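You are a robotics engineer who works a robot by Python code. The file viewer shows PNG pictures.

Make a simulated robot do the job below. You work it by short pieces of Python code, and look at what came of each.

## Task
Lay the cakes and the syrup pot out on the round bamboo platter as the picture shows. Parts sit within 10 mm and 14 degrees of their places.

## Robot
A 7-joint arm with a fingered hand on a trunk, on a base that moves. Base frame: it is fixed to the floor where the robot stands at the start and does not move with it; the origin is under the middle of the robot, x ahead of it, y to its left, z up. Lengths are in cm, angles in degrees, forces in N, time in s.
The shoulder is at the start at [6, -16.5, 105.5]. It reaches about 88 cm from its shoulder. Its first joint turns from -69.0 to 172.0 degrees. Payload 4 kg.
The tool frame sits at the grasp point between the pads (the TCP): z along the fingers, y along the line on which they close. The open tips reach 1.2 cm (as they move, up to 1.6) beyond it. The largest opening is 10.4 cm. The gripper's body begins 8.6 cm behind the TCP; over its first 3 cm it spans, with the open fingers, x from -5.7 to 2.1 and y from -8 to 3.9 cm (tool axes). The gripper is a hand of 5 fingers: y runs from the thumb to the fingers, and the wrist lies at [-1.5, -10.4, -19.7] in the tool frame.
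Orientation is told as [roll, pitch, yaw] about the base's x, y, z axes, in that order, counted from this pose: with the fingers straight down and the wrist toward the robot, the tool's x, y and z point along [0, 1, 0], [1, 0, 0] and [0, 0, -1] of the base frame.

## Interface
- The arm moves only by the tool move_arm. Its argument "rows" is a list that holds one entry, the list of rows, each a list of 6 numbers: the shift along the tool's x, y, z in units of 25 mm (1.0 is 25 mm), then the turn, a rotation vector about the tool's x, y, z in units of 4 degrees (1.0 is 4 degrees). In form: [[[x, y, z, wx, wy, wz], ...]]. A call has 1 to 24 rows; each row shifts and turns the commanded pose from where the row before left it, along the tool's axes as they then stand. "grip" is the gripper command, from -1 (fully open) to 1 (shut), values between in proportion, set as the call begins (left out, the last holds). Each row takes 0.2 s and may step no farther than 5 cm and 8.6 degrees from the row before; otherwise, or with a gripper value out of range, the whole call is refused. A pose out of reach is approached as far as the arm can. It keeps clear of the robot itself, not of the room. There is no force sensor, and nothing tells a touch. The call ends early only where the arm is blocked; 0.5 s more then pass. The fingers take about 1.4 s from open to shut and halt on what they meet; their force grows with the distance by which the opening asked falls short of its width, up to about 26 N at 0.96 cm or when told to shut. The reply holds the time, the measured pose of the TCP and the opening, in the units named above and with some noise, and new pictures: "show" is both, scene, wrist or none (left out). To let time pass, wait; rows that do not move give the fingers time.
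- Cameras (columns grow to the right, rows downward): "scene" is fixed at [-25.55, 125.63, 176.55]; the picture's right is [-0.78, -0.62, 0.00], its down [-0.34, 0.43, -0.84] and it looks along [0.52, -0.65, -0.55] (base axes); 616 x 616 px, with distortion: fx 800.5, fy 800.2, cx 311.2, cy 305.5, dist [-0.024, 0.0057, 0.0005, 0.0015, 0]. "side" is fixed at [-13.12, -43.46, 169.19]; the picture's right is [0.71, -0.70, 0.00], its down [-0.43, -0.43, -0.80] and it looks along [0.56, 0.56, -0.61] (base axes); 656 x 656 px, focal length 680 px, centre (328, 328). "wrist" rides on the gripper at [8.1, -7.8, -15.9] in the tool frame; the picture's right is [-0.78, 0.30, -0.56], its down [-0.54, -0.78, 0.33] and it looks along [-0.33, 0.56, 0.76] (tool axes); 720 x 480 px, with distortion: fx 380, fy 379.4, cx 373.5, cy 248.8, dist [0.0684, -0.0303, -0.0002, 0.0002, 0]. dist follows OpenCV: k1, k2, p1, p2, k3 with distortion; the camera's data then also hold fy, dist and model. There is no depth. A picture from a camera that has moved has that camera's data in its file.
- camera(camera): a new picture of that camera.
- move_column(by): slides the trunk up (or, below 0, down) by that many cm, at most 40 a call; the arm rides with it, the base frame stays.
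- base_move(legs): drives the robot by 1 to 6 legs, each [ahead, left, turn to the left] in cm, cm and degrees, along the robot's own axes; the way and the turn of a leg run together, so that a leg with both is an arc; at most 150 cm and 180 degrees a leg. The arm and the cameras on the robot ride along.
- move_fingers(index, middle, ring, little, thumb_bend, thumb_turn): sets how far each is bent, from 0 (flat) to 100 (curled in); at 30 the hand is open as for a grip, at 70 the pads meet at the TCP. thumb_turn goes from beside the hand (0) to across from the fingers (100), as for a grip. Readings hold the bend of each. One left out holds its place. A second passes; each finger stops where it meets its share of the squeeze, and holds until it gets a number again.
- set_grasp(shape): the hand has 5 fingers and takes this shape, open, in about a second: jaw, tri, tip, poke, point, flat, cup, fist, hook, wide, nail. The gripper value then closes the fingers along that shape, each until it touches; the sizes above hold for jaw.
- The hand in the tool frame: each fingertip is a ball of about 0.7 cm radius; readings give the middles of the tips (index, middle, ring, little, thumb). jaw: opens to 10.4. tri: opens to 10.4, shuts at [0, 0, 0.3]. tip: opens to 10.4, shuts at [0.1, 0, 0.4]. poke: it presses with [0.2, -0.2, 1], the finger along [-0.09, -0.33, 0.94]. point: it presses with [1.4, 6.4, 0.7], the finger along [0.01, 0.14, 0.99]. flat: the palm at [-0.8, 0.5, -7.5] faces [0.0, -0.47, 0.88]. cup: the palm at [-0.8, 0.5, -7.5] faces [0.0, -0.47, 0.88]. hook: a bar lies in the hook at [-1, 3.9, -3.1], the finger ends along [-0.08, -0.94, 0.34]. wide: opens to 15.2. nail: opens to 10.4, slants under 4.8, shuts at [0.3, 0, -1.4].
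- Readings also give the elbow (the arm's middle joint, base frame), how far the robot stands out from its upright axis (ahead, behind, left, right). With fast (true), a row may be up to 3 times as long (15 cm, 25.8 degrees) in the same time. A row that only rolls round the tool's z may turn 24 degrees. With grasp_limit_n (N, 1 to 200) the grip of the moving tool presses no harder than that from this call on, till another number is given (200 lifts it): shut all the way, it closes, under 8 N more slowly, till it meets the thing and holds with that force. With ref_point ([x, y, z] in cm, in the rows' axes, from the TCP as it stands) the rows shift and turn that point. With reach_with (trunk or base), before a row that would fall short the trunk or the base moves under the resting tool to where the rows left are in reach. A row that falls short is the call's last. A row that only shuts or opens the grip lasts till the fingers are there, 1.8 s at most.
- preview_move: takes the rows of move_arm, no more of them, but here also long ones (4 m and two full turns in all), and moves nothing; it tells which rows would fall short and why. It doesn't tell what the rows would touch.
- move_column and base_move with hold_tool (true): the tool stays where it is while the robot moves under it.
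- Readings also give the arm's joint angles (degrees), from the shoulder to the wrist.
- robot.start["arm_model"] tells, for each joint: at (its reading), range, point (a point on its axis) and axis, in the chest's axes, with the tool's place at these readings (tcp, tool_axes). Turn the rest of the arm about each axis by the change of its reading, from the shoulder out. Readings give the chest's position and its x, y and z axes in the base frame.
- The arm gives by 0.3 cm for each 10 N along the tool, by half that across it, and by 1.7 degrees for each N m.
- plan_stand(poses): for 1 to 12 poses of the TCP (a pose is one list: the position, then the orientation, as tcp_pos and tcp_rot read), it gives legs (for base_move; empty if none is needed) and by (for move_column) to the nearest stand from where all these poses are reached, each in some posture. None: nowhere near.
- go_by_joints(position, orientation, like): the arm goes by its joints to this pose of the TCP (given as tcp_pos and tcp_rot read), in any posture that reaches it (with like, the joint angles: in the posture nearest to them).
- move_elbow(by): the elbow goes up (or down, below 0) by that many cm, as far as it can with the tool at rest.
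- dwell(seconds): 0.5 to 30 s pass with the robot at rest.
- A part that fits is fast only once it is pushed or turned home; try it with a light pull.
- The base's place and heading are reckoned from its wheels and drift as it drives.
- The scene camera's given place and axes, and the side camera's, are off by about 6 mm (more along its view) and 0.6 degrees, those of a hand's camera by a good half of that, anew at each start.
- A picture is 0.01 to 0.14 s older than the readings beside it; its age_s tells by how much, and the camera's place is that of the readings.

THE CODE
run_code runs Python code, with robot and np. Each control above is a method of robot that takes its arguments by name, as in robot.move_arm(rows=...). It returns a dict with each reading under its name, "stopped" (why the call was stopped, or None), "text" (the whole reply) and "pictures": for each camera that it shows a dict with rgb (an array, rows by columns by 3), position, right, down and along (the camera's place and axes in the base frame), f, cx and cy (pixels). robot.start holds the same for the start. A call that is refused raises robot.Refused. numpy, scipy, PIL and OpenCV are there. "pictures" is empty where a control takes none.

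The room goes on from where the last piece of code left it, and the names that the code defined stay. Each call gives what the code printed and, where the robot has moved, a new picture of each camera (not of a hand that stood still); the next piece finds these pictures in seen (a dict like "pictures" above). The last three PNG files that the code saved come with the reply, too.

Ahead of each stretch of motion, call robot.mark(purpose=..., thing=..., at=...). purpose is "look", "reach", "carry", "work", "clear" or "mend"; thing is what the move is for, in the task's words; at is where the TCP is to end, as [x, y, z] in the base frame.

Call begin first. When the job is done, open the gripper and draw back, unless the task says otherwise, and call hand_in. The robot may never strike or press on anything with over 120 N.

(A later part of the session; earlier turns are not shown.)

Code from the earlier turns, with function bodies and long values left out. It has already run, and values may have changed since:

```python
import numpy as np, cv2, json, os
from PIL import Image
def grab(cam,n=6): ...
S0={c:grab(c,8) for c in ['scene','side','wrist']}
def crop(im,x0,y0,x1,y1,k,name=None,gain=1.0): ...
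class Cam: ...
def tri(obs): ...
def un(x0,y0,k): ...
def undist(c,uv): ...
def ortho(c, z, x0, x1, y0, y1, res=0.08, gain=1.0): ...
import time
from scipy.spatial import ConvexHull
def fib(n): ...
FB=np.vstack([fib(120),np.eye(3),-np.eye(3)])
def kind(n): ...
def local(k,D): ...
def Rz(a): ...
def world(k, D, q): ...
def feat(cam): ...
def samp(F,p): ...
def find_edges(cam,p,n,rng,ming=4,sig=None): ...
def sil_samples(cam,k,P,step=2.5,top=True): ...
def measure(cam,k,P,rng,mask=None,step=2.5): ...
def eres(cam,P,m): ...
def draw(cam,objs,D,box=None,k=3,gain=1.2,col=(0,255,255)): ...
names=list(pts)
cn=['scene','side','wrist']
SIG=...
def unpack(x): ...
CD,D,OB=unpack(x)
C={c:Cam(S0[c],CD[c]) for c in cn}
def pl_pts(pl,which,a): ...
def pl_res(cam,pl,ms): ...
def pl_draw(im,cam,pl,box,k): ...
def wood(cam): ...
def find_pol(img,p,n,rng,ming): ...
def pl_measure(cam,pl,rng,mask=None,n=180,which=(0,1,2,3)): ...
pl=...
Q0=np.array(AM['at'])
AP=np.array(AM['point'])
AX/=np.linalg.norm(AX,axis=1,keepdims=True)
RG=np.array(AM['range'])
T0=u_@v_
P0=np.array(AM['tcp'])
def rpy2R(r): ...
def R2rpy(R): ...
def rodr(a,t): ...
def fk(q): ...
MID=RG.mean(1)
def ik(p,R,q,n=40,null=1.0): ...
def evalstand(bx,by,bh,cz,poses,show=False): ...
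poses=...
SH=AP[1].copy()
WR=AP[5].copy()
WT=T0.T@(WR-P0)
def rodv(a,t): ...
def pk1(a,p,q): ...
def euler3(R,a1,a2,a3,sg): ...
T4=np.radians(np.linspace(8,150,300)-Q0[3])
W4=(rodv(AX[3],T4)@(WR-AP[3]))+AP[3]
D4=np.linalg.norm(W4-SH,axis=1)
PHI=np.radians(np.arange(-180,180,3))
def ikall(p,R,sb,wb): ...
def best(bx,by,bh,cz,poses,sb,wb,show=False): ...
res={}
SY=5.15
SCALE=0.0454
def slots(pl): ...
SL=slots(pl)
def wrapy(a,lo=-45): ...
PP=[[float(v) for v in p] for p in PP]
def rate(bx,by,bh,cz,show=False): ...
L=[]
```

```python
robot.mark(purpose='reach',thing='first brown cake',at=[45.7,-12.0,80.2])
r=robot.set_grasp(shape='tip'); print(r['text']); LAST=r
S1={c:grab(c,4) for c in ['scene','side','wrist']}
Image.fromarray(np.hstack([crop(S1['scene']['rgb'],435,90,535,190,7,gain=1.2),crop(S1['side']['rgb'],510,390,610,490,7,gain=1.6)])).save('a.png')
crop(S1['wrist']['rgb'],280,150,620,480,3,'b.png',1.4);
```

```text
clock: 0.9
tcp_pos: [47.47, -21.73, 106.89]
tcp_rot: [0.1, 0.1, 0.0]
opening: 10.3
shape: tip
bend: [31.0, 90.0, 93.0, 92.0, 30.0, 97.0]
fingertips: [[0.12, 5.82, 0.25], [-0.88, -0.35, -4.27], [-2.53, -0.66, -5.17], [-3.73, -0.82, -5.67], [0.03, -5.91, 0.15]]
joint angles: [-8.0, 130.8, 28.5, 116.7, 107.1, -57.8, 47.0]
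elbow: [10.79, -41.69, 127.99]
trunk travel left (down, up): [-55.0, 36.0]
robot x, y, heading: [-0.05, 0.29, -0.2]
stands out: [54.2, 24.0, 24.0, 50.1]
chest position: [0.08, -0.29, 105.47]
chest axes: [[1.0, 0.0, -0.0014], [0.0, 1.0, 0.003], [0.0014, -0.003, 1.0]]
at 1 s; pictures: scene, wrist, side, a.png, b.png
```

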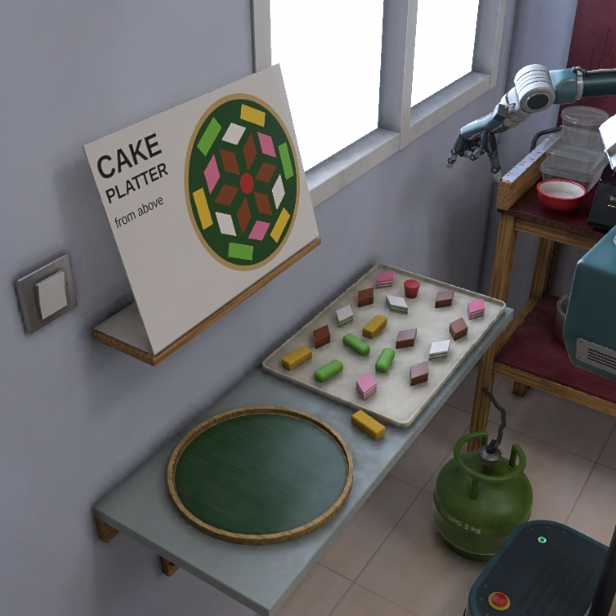

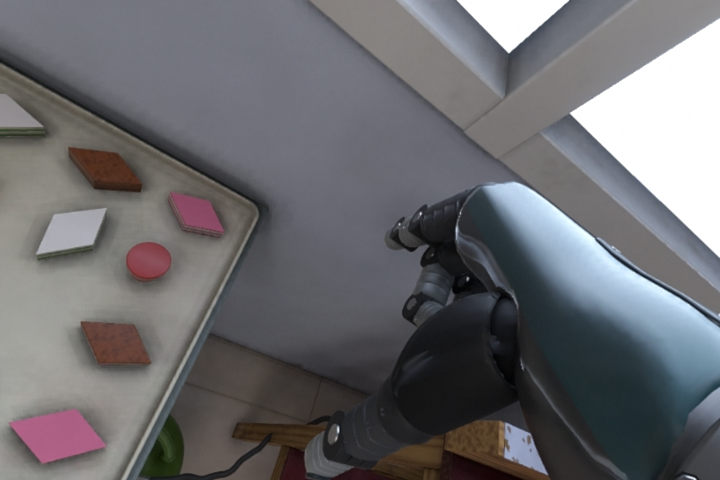

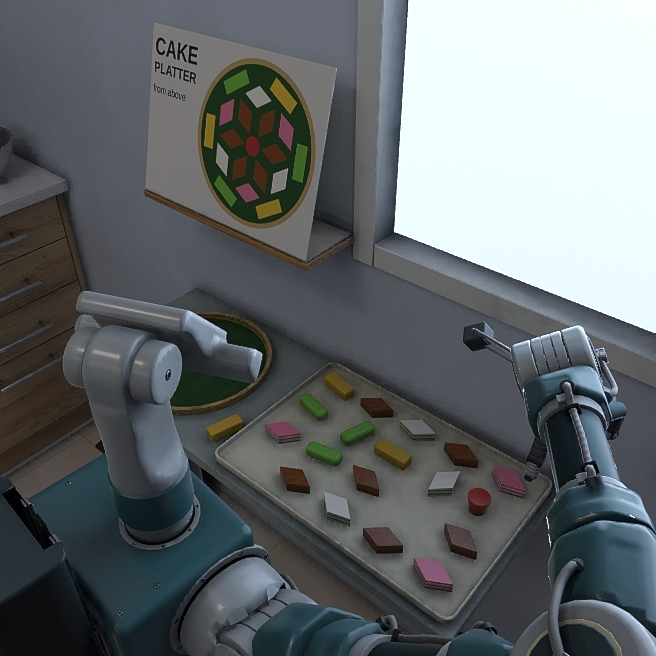

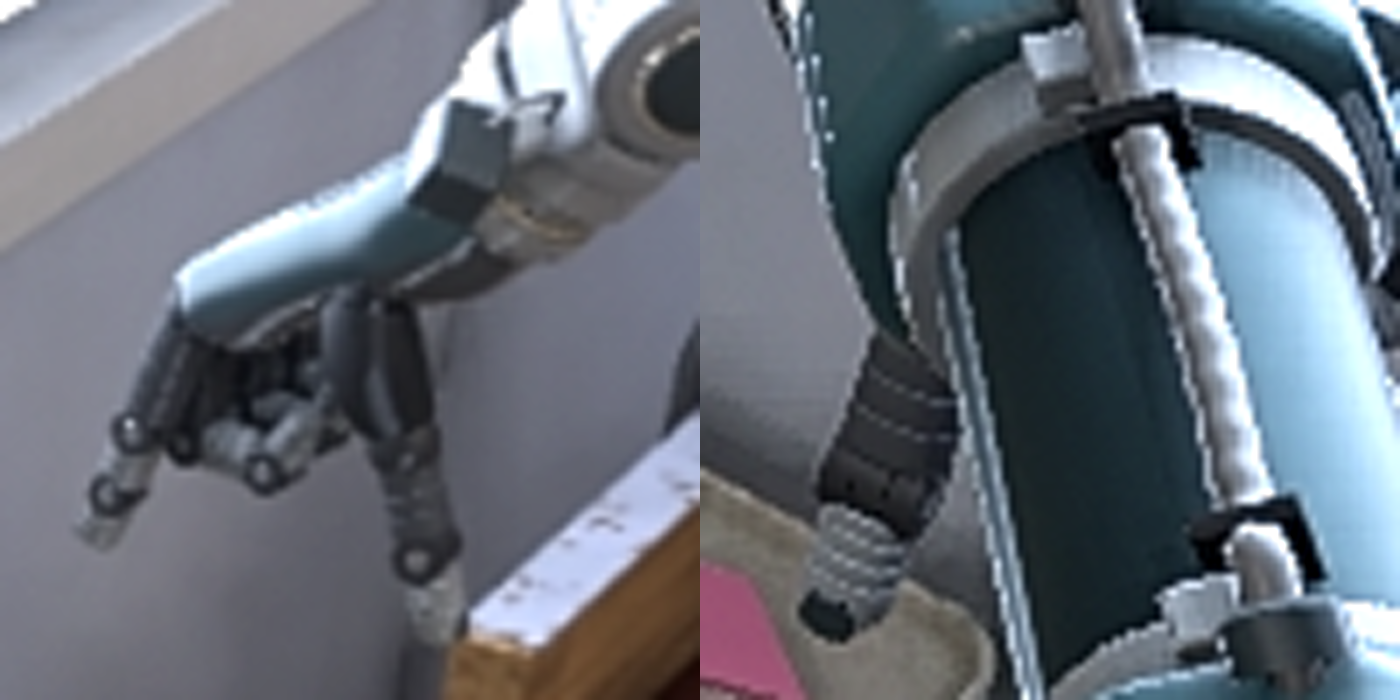

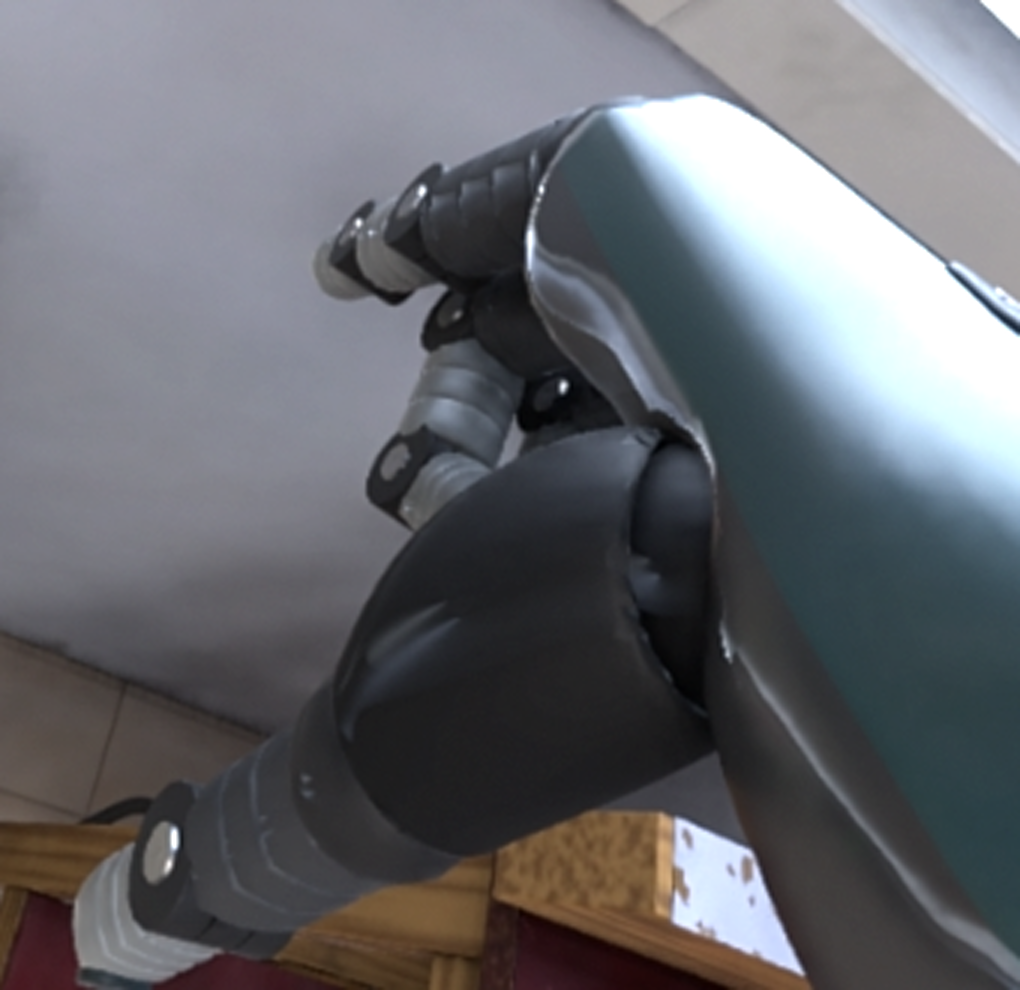

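```python
def wall_d(P): # distance to the wall, world frame
    return (67.78-P[...,0])*np.cos(np.radians(5.2))+(-16.9-P[...,1])*np.sin(np.radians(5.2))
def target_q(p,rpy,chest,bh,sw):
    q,m,el=ikall(Rz(bh).T@(np.array(p)-chest),Rz(bh).T@rpy2R(rpy),1,1); j=np.argmin(abs(np.degrees(PHI)-sw)); return q[j],m[j]
def simjoint(qa,qb,ch):
    for t in np.linspace(0,1,9):
        p,R,ps,ax=fk(qa+(qb-qa)*t); tip=p+R@[0,5.8,1]+ch
        print(round(t,2),'tcp',(p+ch).round(0),R2rpy(R).round(0),'wall',wall_d(tip).round(1),'elbow',(ps[3]+ch).round(0))
ch=np.array([0.08,-0.29,131.47])
qb,m=target_q([52,-10.5,88],[0,0,-5],ch,0,-50); print(qb.round(0),m)
print('plain'); simjoint(Q0,qb,ch)
q,m,el=ikall(np.array(LAST['tcp_pos'])-ch,rpy2R([0,0,0]),-1,1)
for sw in(-90,-105,-120,-135):
    j=np.argmin(abs(np.degrees(PHI)-sw)); print(sw,q[j].round(0),m[j].round(0))
print('hold'); simjoint(q[np.argmin(abs(np.degrees(PHI)+120))],qb,ch)
print('low trunk'); ch0=np.array([0.08,-0.29,105.47]); qb0,m=target_q([52,-10.5,88],[0,0,-5],ch0,0,-60); print(qb0.round(0),m); simjoint(Q0,qb0,ch0)
print('table corner',tri([(C['scene'],np.array([500,186.])),(C['wrist'],un(280,150,3)(580,870))]))
```

```text
[ 25.  34. -48. 106.  11. -75.  56.] 38.38710039546919
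plain
0.0 tcp [ 47. -21. 133.] [-0. -0.  0.] wall 15.1 elbow [ 11. -42. 154.]
0.12 tcp [ 49. -31. 130.] [ 2. -2. -9.] wall 14.7 elbow [  9. -46. 148.]
0.25 tcp [ 49. -38. 124.] [  3.  -2. -16.] wall 15.3 elbow [  8. -49. 142.]
0.38 tcp [ 49. -41. 116.] [  4.   0. -21.] wall 16.0 elbow [  8. -50. 134.]
0.5 tcp [ 49. -41. 108.] [  3.   3. -23.] wall 16.1 elbow [  9. -50. 127.]
0.62 tcp [ 49. -37. 100.] [  3.   5. -22.] wall 15.3 elbow [ 10. -48. 120.]
0.75 tcp [ 50. -31.  93.] [  2.   6. -19.] wall 13.7 elbow [ 13. -45. 114.]
0.88 tcp [ 51. -21.  89.] [  1.   4. -13.] wall 11.5 elbow [ 16. -40. 109.]
1.0 tcp [ 52. -11.  88.] [-0. -0. -5.] wall 9.4 elbow [ 19. -34. 106.]
-90 [-105.  107.   97.  129.   49.  -67.   63.] -39.0
-105 [-65. 111.  52. 129.  50. -57.  73.] 1.0
-120 [-46. 121.  27. 129.  49. -46.  85.] 15.0
-135 [-39. 133.  14. 129.  43. -36.  99.] 14.0
hold
0.0 tcp [ 47. -22. 107.] [-0.  0. -0.] wall 14.9 elbow [ 20. -45. 143.]
0.12 tcp [ 48. -31. 107.] [ -3.  -4. -10.] wall 15.0 elbow [ 15. -48. 140.]
0.25 tcp [ 47. -37. 105.] [ -3.  -6. -18.] wall 16.9 elbow [ 10. -50. 136.]
0.38 tcp [ 46. -41. 101.] [ -3.  -5. -24.] wall 18.9 elbow [  7. -50. 130.]
0.5 tcp [ 45. -40.  97.] [ -2.  -3. -27.] wall 19.9 elbow [  6. -50. 124.]
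0.62 tcp [ 45. -36.  92.] [ -1.  -0. -26.] wall 19.1 elbow [  7. -47. 117.]
0.75 tcp [ 47. -30.  88.] [  0.   2. -22.] wall 16.6 elbow [ 10. -44. 112.]
0.88 tcp [ 50. -21.  87.] [  1.   2. -14.] wall 13.1 elbow [ 14. -39. 108.]
1.0 tcp [ 52. -11.  88.] [-0. -0. -5.] wall 9.4 elbow [ 19. -34. 106.]
low trunk
[  59.   40.  -49.  121.   42. -104.   61.] 11.041618874911507
0.0 tcp [ 47. -21. 107.] [-0. -0.  0.] wall 15.1 elbow [ 11. -42. 128.]
0.12 tcp [ 46. -29. 106.] [  2.  -1. -10.] wall 16.9 elbow [  8. -46. 123.]
0.25 tcp [ 45. -35. 102.] [  5.   1. -17.] wall 18.6 elbow [  6. -49. 117.]
0.38 tcp [ 45. -36.  97.] [  7.   4. -20.] wall 19.3 elbow [  7. -50. 110.]
0.5 tcp [ 46. -35.  92.] [  8.   7. -21.] wall 18.5 elbow [  9. -50. 104.]
0.62 tcp [ 47. -31.  88.] [  9.   8. -19.] wall 16.5 elbow [ 13. -49.  98.]
0.75 tcp [ 49. -25.  86.] [  7.   8. -15.] wall 13.9 elbow [ 18. -46.  95.]
0.88 tcp [ 51. -18.  86.] [  4.   5. -11.] wall 11.3 elbow [ 24. -42.  93.]
1.0 tcp [ 52. -11.  88.] [ 0. -0. -5.] wall 9.4 elbow [ 30. -37.  93.]
table corner (array([ 48.33364749, -40.69082061,  96.09174003]), [array([ 1.7, -0.3]), array([-1.9, -5. ])])
at 1 s; pictures: none, as the robot has not moved
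```

```python
PLAN=[('Pot','Pot',None),('Y1','Y@330',90),('G1','G@30',90),('G2','G@270',0),('Y3','Y@90',0),('G3','G@150',90),('Y2','Y@210',90),
('B1','B@330',60),('W1','W@0',60),('B3','B@30',-60),('P2','P@60',60),('B2','B@90',60),('W2','W@120',60),('B6','B@150',60),
('P1','P@300',-60),('B4','B@270',-60),('W3','W@240',-60),('B5','B@210',-60),('P3','P@180',-60)]
PP=[]
for n,sn,g in PLAN:
    a,b=(-10,20) if g is None else (wrapy(OB[n][3]+g),wrapy(SL[sn][3]+g))
    PP+=[[*map(float,OB[n][:2].round(1)),80.3,0,0,round(a)],[*map(float,SL[sn][:2].round(1)),80.3,0,0,round(b)]]
    print(n,sn,PP[-2],PP[-1])
L=[]
for bx in(-8,-5,-2,1):
    for by in(38,41,44):
        for bh in(0,4):
            for cz in(125,130,135,139):
                o=rate(bx,by,bh,cz); L.append((round(np.sort(o[:,1])[:5].mean(),1),round(o[:,0].min(),1),round(o[:,1].mean(),1),round(o[:,2].max(),1),bx,by,bh,cz))
L.sort(reverse=True)
for l in L[:10]: print(tuple(map(float,l)))
rate(-3,41,4,131.5,True)
def simjoint(qa,qb,ch,bh):
    for t in np.linspace(0,1,9):
        p,R,ps,ax=fk(qa+(qb-qa)*t); p=Rz(bh)@p+ch; R=Rz(bh)@R; tip=p+R@[0,5.8,1]
        print(round(t,2),'tcp',p.round(0),R2rpy(R).round(0),'wall',wall_d(tip).round(1),'elbow',(Rz(bh)@ps[3]+ch).round(0))
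ch=np.array([-3,41,131.5]); qb,m=target_q([49,-6,92],[0,0,-10],ch,4,-55); print(qb.round(0),m); simjoint(Q0,qb,ch,4)
```

```text
Pot Pot [53.2, -10.0, 80.3, 0, 0, -10] [43.0, 53.4, 80.3, 0, 0, 20]
Y1 Y@330 [57.5, 26.0, 80.3, 0, 0, -7] [53.9, 48.3, 80.3, 0, 0, -25]
G1 G@30 [49.9, 25.3, 80.3, 0, 0, -7] [52.8, 60.3, 80.3, 0, 0, 35]
G2 G@270 [50.9, 14.7, 80.3, 0, 0, -13] [44.0, 41.4, 80.3, 0, 0, 5]
Y3 Y@90 [35.0, 33.1, 80.3, 0, 0, -10] [41.9, 65.4, 80.3, 0, 0, 5]
G3 G@150 [43.2, 15.5, 80.3, 0, 0, 17] [32.0, 58.5, 80.3, 0, 0, -25]
Y2 Y@210 [51.5, 7.0, 80.3, 0, 0, 5] [33.1, 46.5, 80.3, 0, 0, 35]
B1 B@330 [58.3, 16.8, 80.3, 0, 0, -14] [48.1, 51.0, 80.3, 0, 0, 35]
W1 W@0 [59.1, 7.6, 80.3, 0, 0, -13] [51.9, 54.2, 80.3, 0, 0, -25]
B3 B@30 [35.6, 14.8, 80.3, 0, 0, 35] [47.6, 56.7, 80.3, 0, 0, -25]
P2 P@60 [60.7, -10.7, 80.3, 0, 0, -37] [46.8, 61.6, 80.3, 0, 0, 35]
B2 B@90 [60.0, -1.5, 80.3, 0, 0, -25] [42.5, 59.1, 80.3, 0, 0, -25]
W2 W@120 [52.8, -3.4, 80.3, 0, 0, 48] [37.8, 60.8, 80.3, 0, 0, 95]
B6 B@150 [45.7, -12.0, 80.3, 0, 0, -37] [37.8, 55.8, 80.3, 0, 0, 35]
P1 P@300 [41.4, 24.5, 80.3, 0, 0, 57] [48.2, 46.0, 80.3, 0, 0, -25]
B4 B@270 [44.0, 6.3, 80.3, 0, 0, 23] [43.5, 47.7, 80.3, 0, 0, 35]
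W3 W@240 [36.4, 5.6, 80.3, 0, 0, 23] [39.2, 45.2, 80.3, 0, 0, 95]
B5 B@210 [37.3, -3.5, 80.3, 0, 0, 47] [38.3, 50.1, 80.3, 0, 0, -25]
P3 P@180 [38.0, -12.7, 80.3, 0, 0, 35] [34.0, 52.6, 80.3, 0, 0, 35]
(16.9, 15.6, 34.4, 34.4, 1.0, 41.0, 4.0, 135.0)
(16.3, 13.3, 35.4, 33.1, -2.0, 41.0, 4.0, 130.0)
(15.4, 11.2, 34.5, 34.6, 1.0, 44.0, 0.0, 130.0)
(15.0, 10.3, 34.3, 35.6, 1.0, 44.0, 4.0, 130.0)
(14.6, 11.1, 34.8, 35.8, 1.0, 41.0, 4.0, 130.0)
(14.4, 13.5, 34.6, 32.0, -2.0, 41.0, 0.0, 130.0)
(14.3, 13.3, 33.6, 33.4, 1.0, 41.0, 0.0, 135.0)
(13.9, 9.8, 34.8, 31.5, -5.0, 41.0, 4.0, 125.0)
(13.7, 11.9, 34.5, 34.8, 1.0, 41.0, 0.0, 130.0)
(13.6, 11.1, 34.2, 34.3, 1.0, 38.0, 4.0, 135.0)
[41.9, 65.4, 80.3, 0, 0, 5] [ 44.  -6. -90.  70.   7. -75.  88.] 17.0 17.0 [ 27.  32. 107.]
[32.0, 58.5, 80.3, 0, 0, -25] [  53.   -6. -112.   85.   27.  -99.  135.] 16.0 12.0 [ 30.  32. 111.]
[51.9, 54.2, 80.3, 0, 0, -25] [ 52.  -0. -90.  62.  18. -80. 105.] 23.0 22.0 [ 31.  29. 111.]
[47.6, 56.7, 80.3, 0, 0, -25] [ 48.  -2. -89.  66.  14. -86. 108.] 21.0 20.0 [ 29.  30. 109.]
[60.7, -10.7, 80.3, 0, 0, -37] [ 44.  43. -48.  30.  45. -33.  36.] 15.0 15.0 [ 24.   5. 114.]
[42.5, 59.1, 80.3, 0, 0, -25] [ 44.  -4. -89.  70.  10. -92. 111.] 19.0 18.0 [ 27.  31. 107.]
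[52.8, -3.4, 80.3, 0, 0, 48] [ 39.  47. -40.  27. 110. -61. -94.] 12.0 12.0 [ 22.   2. 114.]
[38.3, 50.1, 80.3, 0, 0, -25] [  52.   10. -105.   92.   20.  -95.  126.] 20.0 18.0 [ 31.  23. 110.]
[ -2.  49.  13.  88.  46. -59.   4.] 55.6807416513785
0.0 tcp [ 46.  23. 133.] [-0. -0.  4.] wall 12.7 elbow [ 11.   1. 154.]
0.12 tcp [ 49.  17. 133.] [ 1. -5.  3.] wall 10.2 elbow [ 10.  -3. 149.]
0.25 tcp [ 51.  11. 132.] [  2. -10.   0.] wall 8.5 elbow [  9.  -6. 144.]
0.38 tcp [ 52.   5. 129.] [  3. -12.  -2.] wall 7.6 elbow [  9.  -8. 138.]
0.5 tcp [ 53.  -0. 124.] [  3. -13.  -6.] wall 7.5 elbow [  8.  -9. 132.]
0.62 tcp [ 53.  -5. 117.] [  3. -12.  -8.] wall 8.0 elbow [  8.  -8. 126.]
0.75 tcp [ 52.  -7. 109.] [  2.  -9. -10.] wall 9.0 elbow [  7.  -7. 120.]
0.88 tcp [ 51.  -8. 101.] [  1.  -5. -11.] wall 10.4 elbow [  7.  -4. 115.]
1.0 tcp [49. -6. 92.] [  0.  -0. -10.] wall 12.1 elbow [  7.  -1. 110.]
at 1 s; pictures: none, as the robot has not moved
```

```python
robot.mark(purpose='reach',thing='syrup pot',at=[53.2,-10.0,81.0])
r=robot.move_column(by=26.5); print(r['text']); RC=r
if not r['stopped']:
    SC={c:grab(c,3) for c in ['wrist']}
    r=robot.base_move(legs=[[-0.3,41,2]]); print(r['text']); LAST=r
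    S2={c:grab(c,4) for c in ['scene','side','wrist']}
```

```text
clock: 4.8
tcp_pos: [47.47, -21.77, 133.37]
tcp_rot: [0.2, 0.1, 0.0]
opening: 10.38
shape: tip
bend: [30.0, 93.0, 95.0, 96.0, 30.0, 97.0]
fingertips: [[0.14, 5.75, 0.22], [-0.97, -0.33, -4.67], [-2.53, -0.63, -5.46], [-3.67, -0.8, -6.17], [0.01, -6.05, 0.26]]
joint angles: [-7.9, 130.7, 28.6, 116.8, 107.1, -57.9, 47.1]
elbow: [10.62, -41.62, 154.55]
trunk travel left (down, up): [-81.5, 9.5]
robot x, y, heading: [-0.05, 0.29, -0.2]
stands out: [54.2, 24.0, 24.0, 50.3]
chest position: [0.17, -0.46, 131.9]
chest axes: [[1.0, 0.0, -0.0015], [0.0, 1.0, 0.0032], [0.0015, -0.0032, 1.0]]
clock: 7.9
tcp_pos: [47.22, 20.95, 133.43]
tcp_rot: [0.0, 0.1, 1.6]
opening: 10.38
shape: tip
bend: [30.0, 93.0, 95.0, 96.0, 30.0, 97.0]
fingertips: [[0.14, 5.75, 0.22], [-0.97, -0.33, -4.67], [-2.53, -0.63, -5.46], [-3.67, -0.8, -6.17], [0.01, -6.05, 0.26]]
joint angles: [-8.0, 130.9, 28.7, 116.7, 107.2, -57.9, 47.1]
elbow: [11.18, 0.38, 154.9]
trunk travel left (down, up): [-81.5, 9.5]
robot x, y, heading: [-0.66, 41.52, 1.5]
stands out: [54.3, 24.0, 24.0, 50.1]
chest position: [-0.51, 41.1, 131.94]
chest axes: [[0.9997, 0.0255, -0.0015], [-0.0255, 0.9997, 0.0025], [0.0015, -0.0025, 1.0]]
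at 8 s; pictures: scene, wrist, side
```

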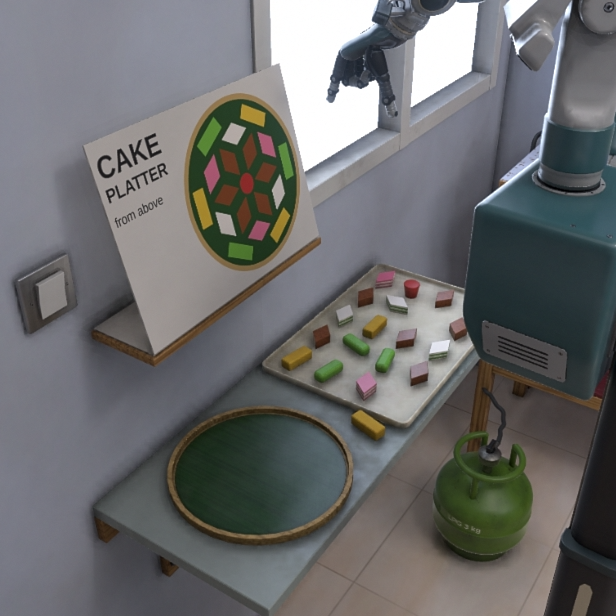

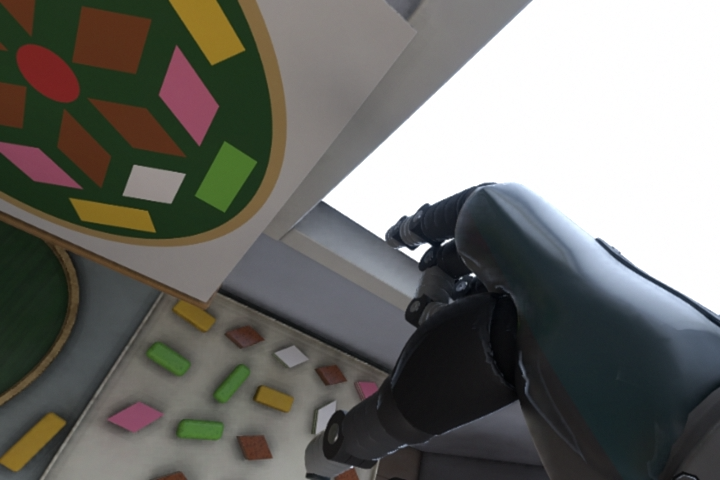

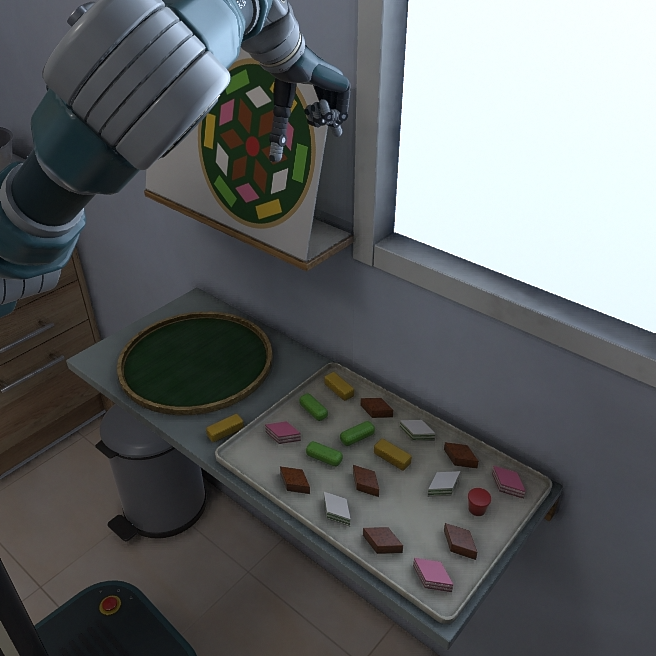

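```python
cw2=Cam(S2['wrist'],CD['wrist'])
im=draw(cw2,OB,D,(0,200,420,480),2.8,1.5); Image.fromarray(pl_draw(im,cw2,pl,(0,200),2.8)).save('a.png')
for r_,S in[(robot.start,S0),(RC,SC),(LAST,S2)]:
    R=rpy2R(r_['tcp_rot']); c=Cam(S['wrist']); print((R.T@(c.p-r_['tcp_pos'])).round(2),(c.R@R).round(3).ravel())
ch=np.array(LAST['chest position']); bh=1.5; qn=np.array(LAST['joint angles'])
for tp in([48,-8,90],[51,-9,89]):
    qb,m=target_q(tp,[0,0,-10],ch,bh,-55); print(qb.round(0),m); simjoint(qn,qb,ch,bh)
```

```text
[  8.11  -7.76 -15.88] [-0.776  0.297 -0.557 -0.535 -0.777  0.331 -0.334  0.555  0.762]
[  8.05  -7.85 -15.83] [-0.776  0.298 -0.556 -0.535 -0.777  0.331 -0.333  0.554  0.763]
[  8.15  -7.7  -15.99] [-0.777  0.295 -0.555 -0.533 -0.778  0.332 -0.334  0.554  0.762]
[ -5.  47.  15.  87.  47. -57.  -1.] 57.199346194911186
0.0 tcp [ 47.  21. 134.] [-0. -0.  2.] wall 11.3 elbow [ 11.   0. 155.]
0.12 tcp [ 50.  15. 134.] [ 2. -5.  1.] wall 8.9 elbow [ 11.  -4. 150.]
0.25 tcp [ 52.   9. 132.] [  3. -10.  -1.] wall 7.4 elbow [ 10.  -6. 144.]
0.38 tcp [ 53.   3. 129.] [  3. -12.  -4.] wall 6.8 elbow [  9.  -8. 138.]
0.5 tcp [ 54.  -3. 124.] [  3. -13.  -6.] wall 6.9 elbow [  8.  -9. 132.]
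0.62 tcp [ 53.  -7. 117.] [  3. -12.  -9.] wall 7.8 elbow [  8.  -8. 126.]
0.75 tcp [ 52. -10. 108.] [  2.  -9. -11.] wall 9.2 elbow [  7.  -7. 120.]
0.88 tcp [ 50. -10.  99.] [  1.  -5. -11.] wall 11.1 elbow [  7.  -4. 114.]
1.0 tcp [48. -8. 90.] [  0.   0. -10.] wall 13.3 elbow [  6.  -0. 109.]
[  3.  48.   8.  78.  49. -54.  -3.] 61.09997938207054
0.0 tcp [ 47.  21. 134.] [-0. -0.  2.] wall 11.3 elbow [ 11.   0. 155.]
0.12 tcp [ 50.  15. 135.] [ 2. -6. -0.] wall 8.6 elbow [ 10.  -4. 150.]
0.25 tcp [ 53.   8. 134.] [  3. -11.  -3.] wall 7.0 elbow [ 10.  -6. 144.]
0.38 tcp [ 54.   1. 130.] [  4. -14.  -6.] wall 6.4 elbow [  9.  -8. 138.]
0.5 tcp [ 55.  -6. 125.] [  4. -14. -10.] wall 6.5 elbow [  9.  -9. 132.]
0.62 tcp [ 54. -10. 117.] [  4. -13. -12.] wall 7.1 elbow [  8.  -8. 126.]
0.75 tcp [ 54. -12. 108.] [  2. -10. -13.] wall 8.1 elbow [  9.  -7. 120.]
0.88 tcp [ 52. -12.  99.] [  1.  -5. -13.] wall 9.2 elbow [  9.  -4. 115.]
1.0 tcp [51. -9. 89.] [  0.   0. -10.] wall 10.4 elbow [ 10.  -0. 110.]
at 8 s; pictures: a.png
```

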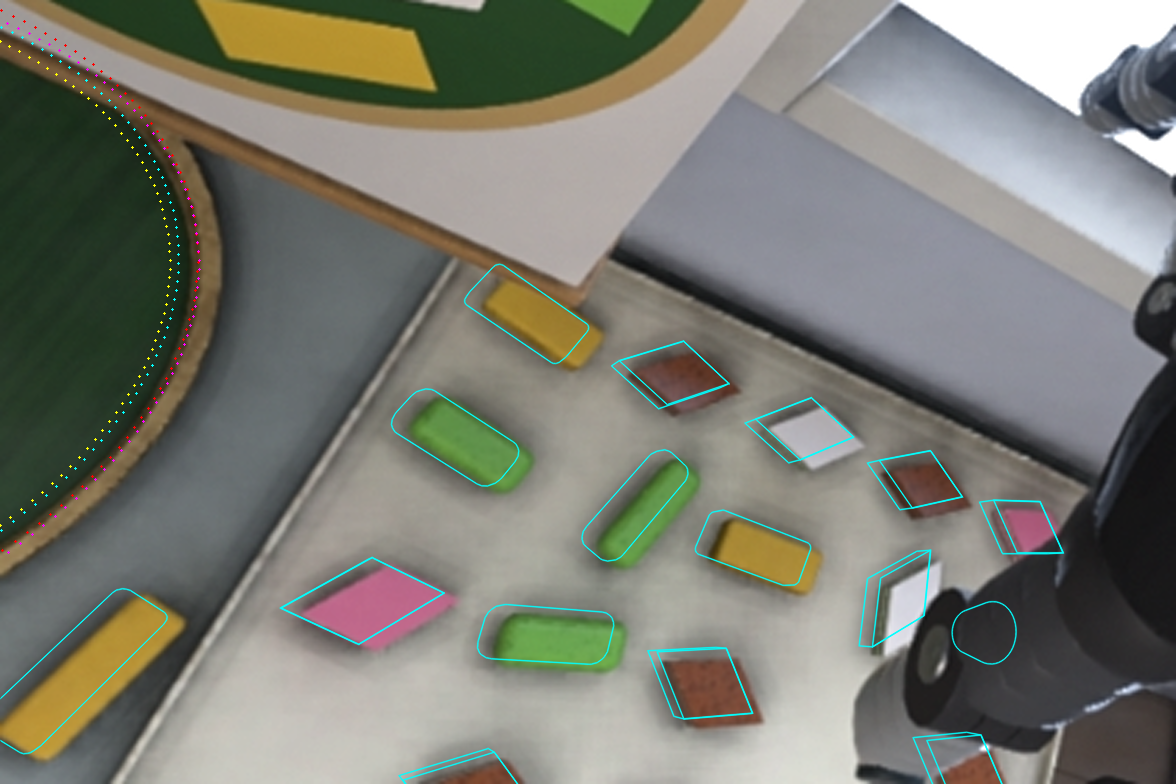

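```python
VIEWS=[dict(r=LAST,w=S2['wrist'],tag='after drive')]
qb,m=target_q([50.5,-8.5,90],[0,0,-10],ch,bh,-55)
r=robot.go_by_joints(position=[50.5,-8.5,90],orientation=[0,0,-10],like=[float(v) for v in qb.round(1)]); print(r['text']); LAST=r
S3={c:grab(c,3) for c in ['scene','side','wrist']}
VIEWS.append(dict(r=LAST,w=S3['wrist'],tag='above pot'))
```

```text
clock: 11.9
tcp_pos: [50.47, -8.65, 89.99]
tcp_rot: [-0.1, -0.1, -10.1]
opening: 10.41
shape: tip
bend: [30.0, 93.0, 95.0, 96.0, 30.0, 97.0]
fingertips: [[0.14, 5.75, 0.22], [-0.97, -0.33, -4.67], [-2.53, -0.63, -5.46], [-3.67, -0.8, -6.17], [0.01, -6.05, 0.26]]
joint angles: [0.6, 48.6, 9.6, 82.8, 47.6, -55.7, -0.3]
elbow: [8.57, -0.56, 109.7]
trunk travel left (down, up): [-81.5, 9.5]
robot x, y, heading: [-0.66, 41.54, 1.5]
stands out: [56.7, 24.0, 24.0, 57.8]
chest position: [-0.6, 40.85, 131.88]
chest axes: [[0.9997, 0.0255, -0.0013], [-0.0255, 0.9997, 0.0039], [0.0014, -0.0039, 1.0]]
at 12 s; pictures: scene, wrist, side
```

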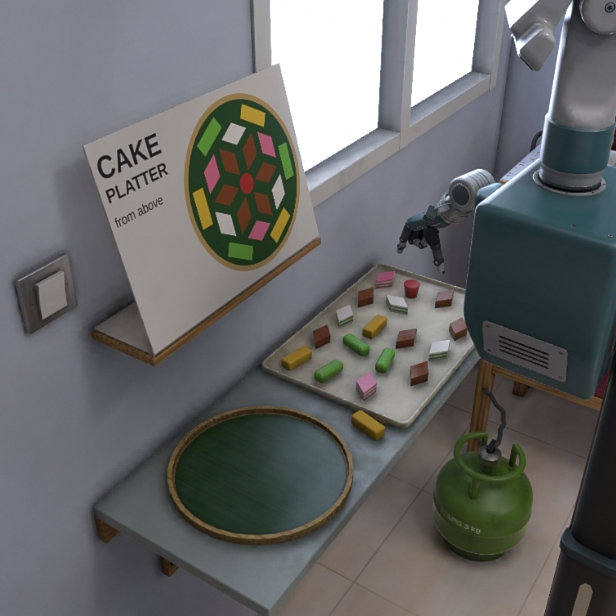

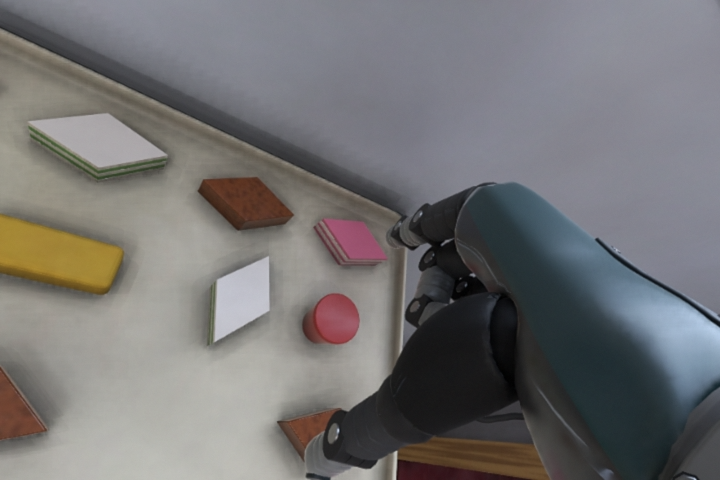

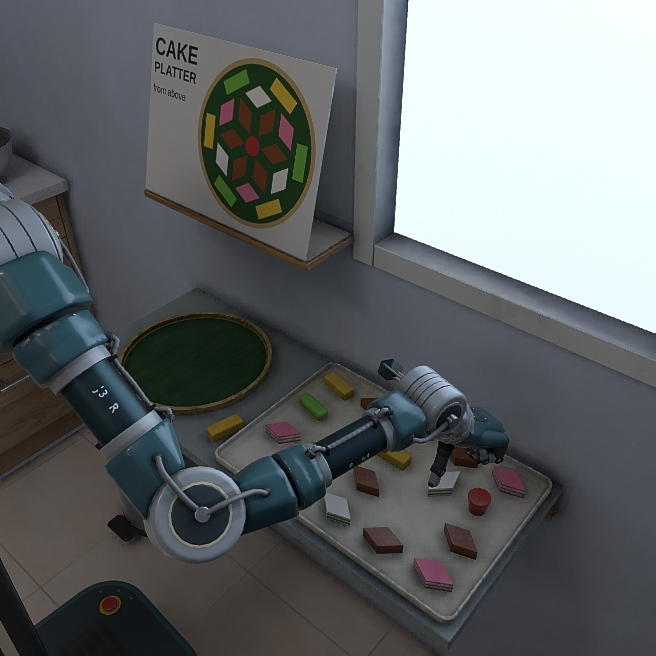

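```python
import scipy.sparse as sp
CAMP=np.array([8.1,-7.8,-15.9]); CAMR=(Cam(S0['wrist']).R@rpy2R(robot.start['tcp_rot']))
def toolcam(d=None):
    p=dict(S0['wrist']); p.update(position=CAMP,right=CAMR[0],down=CAMR[1],along=CAMR[2]); return Cam(p,d)
BODY=np.int32([(452,245),(457,205),(474,180),(520,177),(720,310),(720,480),(520,480),(515,410),(400,450),(380,385),(400,345),(400,305),(415,270),(418,248)])
def hand_mask(r,grow=0.0):
    m=np.zeros((480,720),np.uint8); cv2.fillPoly(m,[BODY],1); tc=toolcam(); ft=np.array(r['fingertips'])
    def caps(L):
        for (a,ra),(b,rb) in zip(L[:-1],L[1:]):
            uv=tc.proj(np.vstack([a+FB*(ra+grow),b+FB*(rb+grow)])); cv2.fillConvexPoly(m,np.int32(uv[ConvexHull(uv).vertices]),1)
    i,t=ft[0],ft[4]; K=np.array([0.8,3.0,-7.5]); B=np.array([0.3,-3.3,-8.5])
    caps([(i,0.95),(i*0.75+K*0.25+[0,0.4,0],1.2),(i*0.5+K*0.5+[0,0.6,0],1.35),(K,1.4)])
    caps([(t,1.1),(t*0.7+B*0.3+[0,-0.3,0],1.45),(t*0.4+B*0.6,1.7),(B,2.0)])
    return m>0
PR={}; PRI={}
def addp(k,v,s,mu=None):
    PR[k]=np.array(v,float).ravel(); PRI[k]=(np.array(v if mu is None else mu,float).ravel(),np.broadcast_to(np.array(s,float),PR[k].shape).copy())
for c in cn: addp(c,CD[c],SIG[c],np.zeros(6))
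addp('drift',[0,-0.8,0],[2,2,1]); addp('z',[78.42,77.95],2); addp('pl',pl,[2,2,.3,.3,.3,1,1,1]); addp('slope',[0,0],0.002)
addp('dia',[6.8,3.93,1.85,1.9],0.3); addp('Y',[6.5,2.57,2.2,.38],0.3); addp('G',[6.55,2.6,2.2,.8],0.3); addp('pot',[1.85,1.35,3.1],0.3)
PR['pl'][1]-=0.8
for n in names: addp('o'+n,OB[n][[0,1,3]]+[0,-0.8,0],[3,3,20])
def dims(P): return dict(zip(['dL','dS','hB','hL','LY','WY','HY','rY','LG','WG','HG','rG','pt','pb','ph'],np.r_[P['dia'],P['Y'],P['G'],P['pot']]))
def okind(key): return kind(key.rstrip('*'))
def opose(P,key):
    o=P['o'+key]; z=P['pl'][6] if key.endswith('*') else P['z'][1 if key=='Y3' else 0]
    return np.array([o[0],o[1],z,o[2]])
def slp(P,X):
    X=X.copy(); X[:,2]+=(X[:,0]-45)*P['slope'][0]+(X[:,1]-25)*P['slope'][1]; return X
def opts(P,key): return slp(P,world(okind(key),dims(P),opose(P,key)))
def vcam(P,v):
    c=Cam(v['pic'],P[v['cam']]+(P['v'+v['id']] if v['cam']=='wrist' else 0))
    if v['old']:
        d=P['drift']; R=Rz(d[2]); o=np.array([45,25,0.]); c.p=R@(c.p-o)+o+[d[0],d[1],0]; c.R=c.R@R.T
    return c
V=[]
def addview(pic,cam,old,objs,mask=None,plat=False,r=None):
    v=dict(id=str(len(V)),pic={k:pic[k] for k in pic if k!='ims'},cam=cam,old=old,objs=list(objs),mask=mask,plat=plat,r=r,M=[],PM=[]); V.append(v)
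    if cam=='wrist': addp('v'+v['id'],np.zeros(6),[.06,.06,.06,.08,.08,.08])
    return v
def visible(c,X,lim=0.66):
    d=X.mean(0)-c.p
    if d@c.R[2]/np.linalg.norm(d)<lim: return False
    uv=c.proj(X); h,w=c.rgb.shape[:2]
    return ((uv[:,0]>0)&(uv[:,0]<w)&(uv[:,1]>0)&(uv[:,1]<h)).mean()>0.3
def occl(c,Xs,key,shape):
    m=np.zeros(shape,np.uint8); d0=np.linalg.norm(Xs[key].mean(0)-c.p); u0=c.proj(Xs[key].mean(0))
    for k,X in Xs.items():
        if k!=key and np.linalg.norm(X.mean(0)-c.p)<d0 and np.linalg.norm(X.mean(0)-Xs[key].mean(0))<10:
            uv=c.proj(X); h=np.int32(uv[ConvexHull(uv).vertices]); cv2.fillConvexPoly(m,h,1); cv2.polylines(m,[h],True,1,4)
    return m>0
def remeasure(v,rng):
    c=vcam(PR,v); 
    if 'F' in v: c.F=v['F']
    v['F']=feat(c); v['M']=[]; sh=c.rgb.shape[:2]
    Xs={k:opts(PR,k) for k in v['objs']}; Xs={k:X for k,X in Xs.items() if visible(c,X)}
    base=v['mask'] if v['mask'] is not None else np.zeros(sh,bool)
    for k,X in Xs.items():
        m=measure(c,okind(k),X,rng,base|occl(c,Xs,k,sh),step=4 if v['cam']=='wrist' else 2.5)
        if m is not None and len(m[0])>5: v['M'].append((k,m))
    if v['plat']:
        mm=base.astype(np.uint8)
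        for k,X in Xs.items():
            uv=c.proj(X); h=np.int32(uv[ConvexHull(uv).vertices]); cv2.fillConvexPoly(mm,h,1); cv2.polylines(mm,[h],True,1,9)
        v['PM']=pl_measure(c,PR['pl'],max(rng,2.5),mm>0)
DKEY={'B':'dia','W':'dia','P':'dia','Y':'Y','G':'G','Pot':'pot'}
def blocks(views):
    for v in views:
        ck=[v['cam']]+(['v'+v['id']] if v['cam']=='wrist' else [])+(['drift'] if v['old'] else [])
        for k,m in v['M']: yield v,ck,['o'+k,DKEY[okind(k)],'pl' if k.endswith('*') else 'z','slope'],(lambda c,P,k=k,m=m:eres(c,opts(P,k),m))
        if v['PM']: yield v,ck,['pl','slope'],(lambda c,P,ms=v['PM']:np.concatenate([((c.proj(slp(P,pl_pts(P['pl'],w,a)))-e)*N).sum(1) for w,a,N,e in ms]))
EXTRA=[]
def solve(views,free=None,iters=2,sig=1.0):
    global COV,IDX
    keys=[k for k in PR if free is None or k in free]; IDX={}; o=0
    for k in keys: IDX[k]=np.arange(o,o+len(PR[k])); o+=len(PR[k])
    for it in range(iters):
        H=np.zeros((o,o)); g=np.zeros(o); allr=[]; cache={}
        for k in keys:
            mu,s=PRI[k]; H[IDX[k],IDX[k]]+=1/s**2; g[IDX[k]]+=(PR[k]-mu)/s**2
        def pert(k,j):
            P=dict(PR); P[k]=PR[k].copy(); P[k][j]+=1e-4; return P
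        for v,ck,ok,fn in list(blocks(views))+[e for e in EXTRA if free is None]:
            if v['id'] not in cache: cache[v['id']]=(vcam(PR,v),{(k,j):vcam(pert(k,j),v) for k in ck if k in IDX for j in range(len(PR[k]))})
            c,cp=cache[v['id']]; r0=fn(c,PR); cols=[];J=[]
            for (k,j),c2 in cp.items(): cols.append(IDX[k][j]); J.append((fn(c2,PR)-r0)/1e-4)
            for k in ok:
                if k in IDX:
                    for j in range(len(PR[k])): cols.append(IDX[k][j]); J.append((fn(c,pert(k,j))-r0)/1e-4)
            allr.append(r0)
            if not cols: continue
            J=np.array(J).T; w=1/(1+(r0/(0.8*sig))**2)/(1.2*sig)**2
            H[np.ix_(cols,cols)]+=J.T@(J*w[:,None]); g[cols]+=J.T@(w*r0)
        dx=-np.linalg.solve(H,g)
        for k in keys: PR[k]=PR[k]+dx[IDX[k]]
    COV=np.linalg.inv(H); a=np.concatenate(allr) if allr else np.zeros(1); return len(a),round(float(np.median(np.abs(a))),2)
def show(v,name,box=None,k=2,gain=1.3,extra=None):
    c=vcam(PR,v); h,w=c.rgb.shape[:2]; box=box or (0,0,w,h)
    im=draw(c,{kk.rstrip('*'):opts(PR,kk) for kk in v['objs']},dims(PR),box,k,gain)
    if v['plat']: pl_draw(im,c,PR['pl'],box[:2],k)
    if v['mask'] is not None:
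        cs,_=cv2.findContours(cv2.resize(v['mask'][box[1]:box[3],box[0]:box[2]].astype(np.uint8),im.shape[1::-1],interpolation=0),cv2.RETR_EXTERNAL,cv2.CHAIN_APPROX_NONE); cv2.drawContours(im,cs,-1,(255,128,0),1)
    if v['r'] is not None:
        r=v['r']; R=rpy2R(r['tcp_rot']); cc=toolcam(PR['wrist']) if v['cam']=='wrist' else c
        for t in np.array(r['fingertips'])[[0,4]]:
            X=t+FB*0.7; X=X if v['cam']=='wrist' else X@R.T+r['tcp_pos']
            uv=(cc.proj(X)-box[:2]+.5)*k-.5; cv2.polylines(im,[np.int32(uv[ConvexHull(uv).vertices]*16)],True,(0,255,0),1,cv2.LINE_AA,4)
    if name: Image.fromarray(im).save(name)
    return im
addview(S0['scene'],'scene',True,names,plat=True)
addview(S2['side'],'side',True,names,plat=True)
addview(S0['wrist'],'wrist',True,names,hand_mask(robot.start))
mk=hand_mask(VIEWS[0]['r']).astype(np.uint8); cv2.fillPoly(mk,[np.int32([(0,0),(420,0),(215,312),(0,222)])],1)
addview(S2['wrist'],'wrist',False,names,mk>0,plat=True,r=VIEWS[0]['r'])
addview(S3['wrist'],'wrist',False,names,hand_mask(LAST),r=LAST)
t0=time.time()
for rng in(7,5):
    for v in V: remeasure(v,rng if not v['old'] else 2)
    print(solve(V,sig=rng/3))
for rng in(3,2,2):
    for v in V: remeasure(v,rng if v['cam']=='wrist' else 1.5)
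    print(solve(V))
print(time.time()-t0)
def report():
    for k in PR:
        if k[0]!='o' and (k[0]!='v' or int(k[1:])>len(V)-8): print(k,PR[k].round(3 if k=='slope' else 2), '+-',np.sqrt(np.diag(COV)[IDX[k]]).round(2) if k in('wrist','z','drift') and k in IDX else '')
report(); print('Pot',PR['oPot'])
show(V[4],'a.png');show(V[3],'b.png');
```

```text
(3081, 0.17)
(3108, 0.15)
(3075, 0.13)
(3088, 0.13)
(3083, 0.13)
5.32581901550293
scene [-0.03 -0.21 -0.02 -0.19 -0.03 -0.03] +- 
side [-0.04 -0.03 -0.01 -0.04  0.43 -0.04] +- 
wrist [-0.07  0.05  0.05  0.11 -0.12  0.1 ] +- [0.17 0.17 0.22 0.11 0.13 0.14]
drift [ 0.06 -0.93 -0.44] +- [0.12 0.12 0.13]
z [78.6  78.13] +- [0.23 0.23]
pl [43.2  52.47 15.71 14.95 14.57 79.75 78.62 78.2 ] +- 
slope [ 0.001 -0.   ] +- 
dia [6.86 3.98 1.87 1.95] +- 
Y [6.49 2.52 2.16 0.32] +- 
G [6.53 2.56 2.17 0.76] +- 
pot [1.84 1.38 3.09] +- 
v2 [ 0.02 -0.01 -0.04 -0.01 -0.01 -0.02] +- 
v3 [ 0.01  0.01  0.01 -0.   -0.03  0.04] +- 
v4 [-0.04  0.01  0.03  0.03  0.02 -0.01] +- 
Pot [ 52.91140877 -10.93537027  10.76871966]
at 12 s; pictures: a.png, b.png
```

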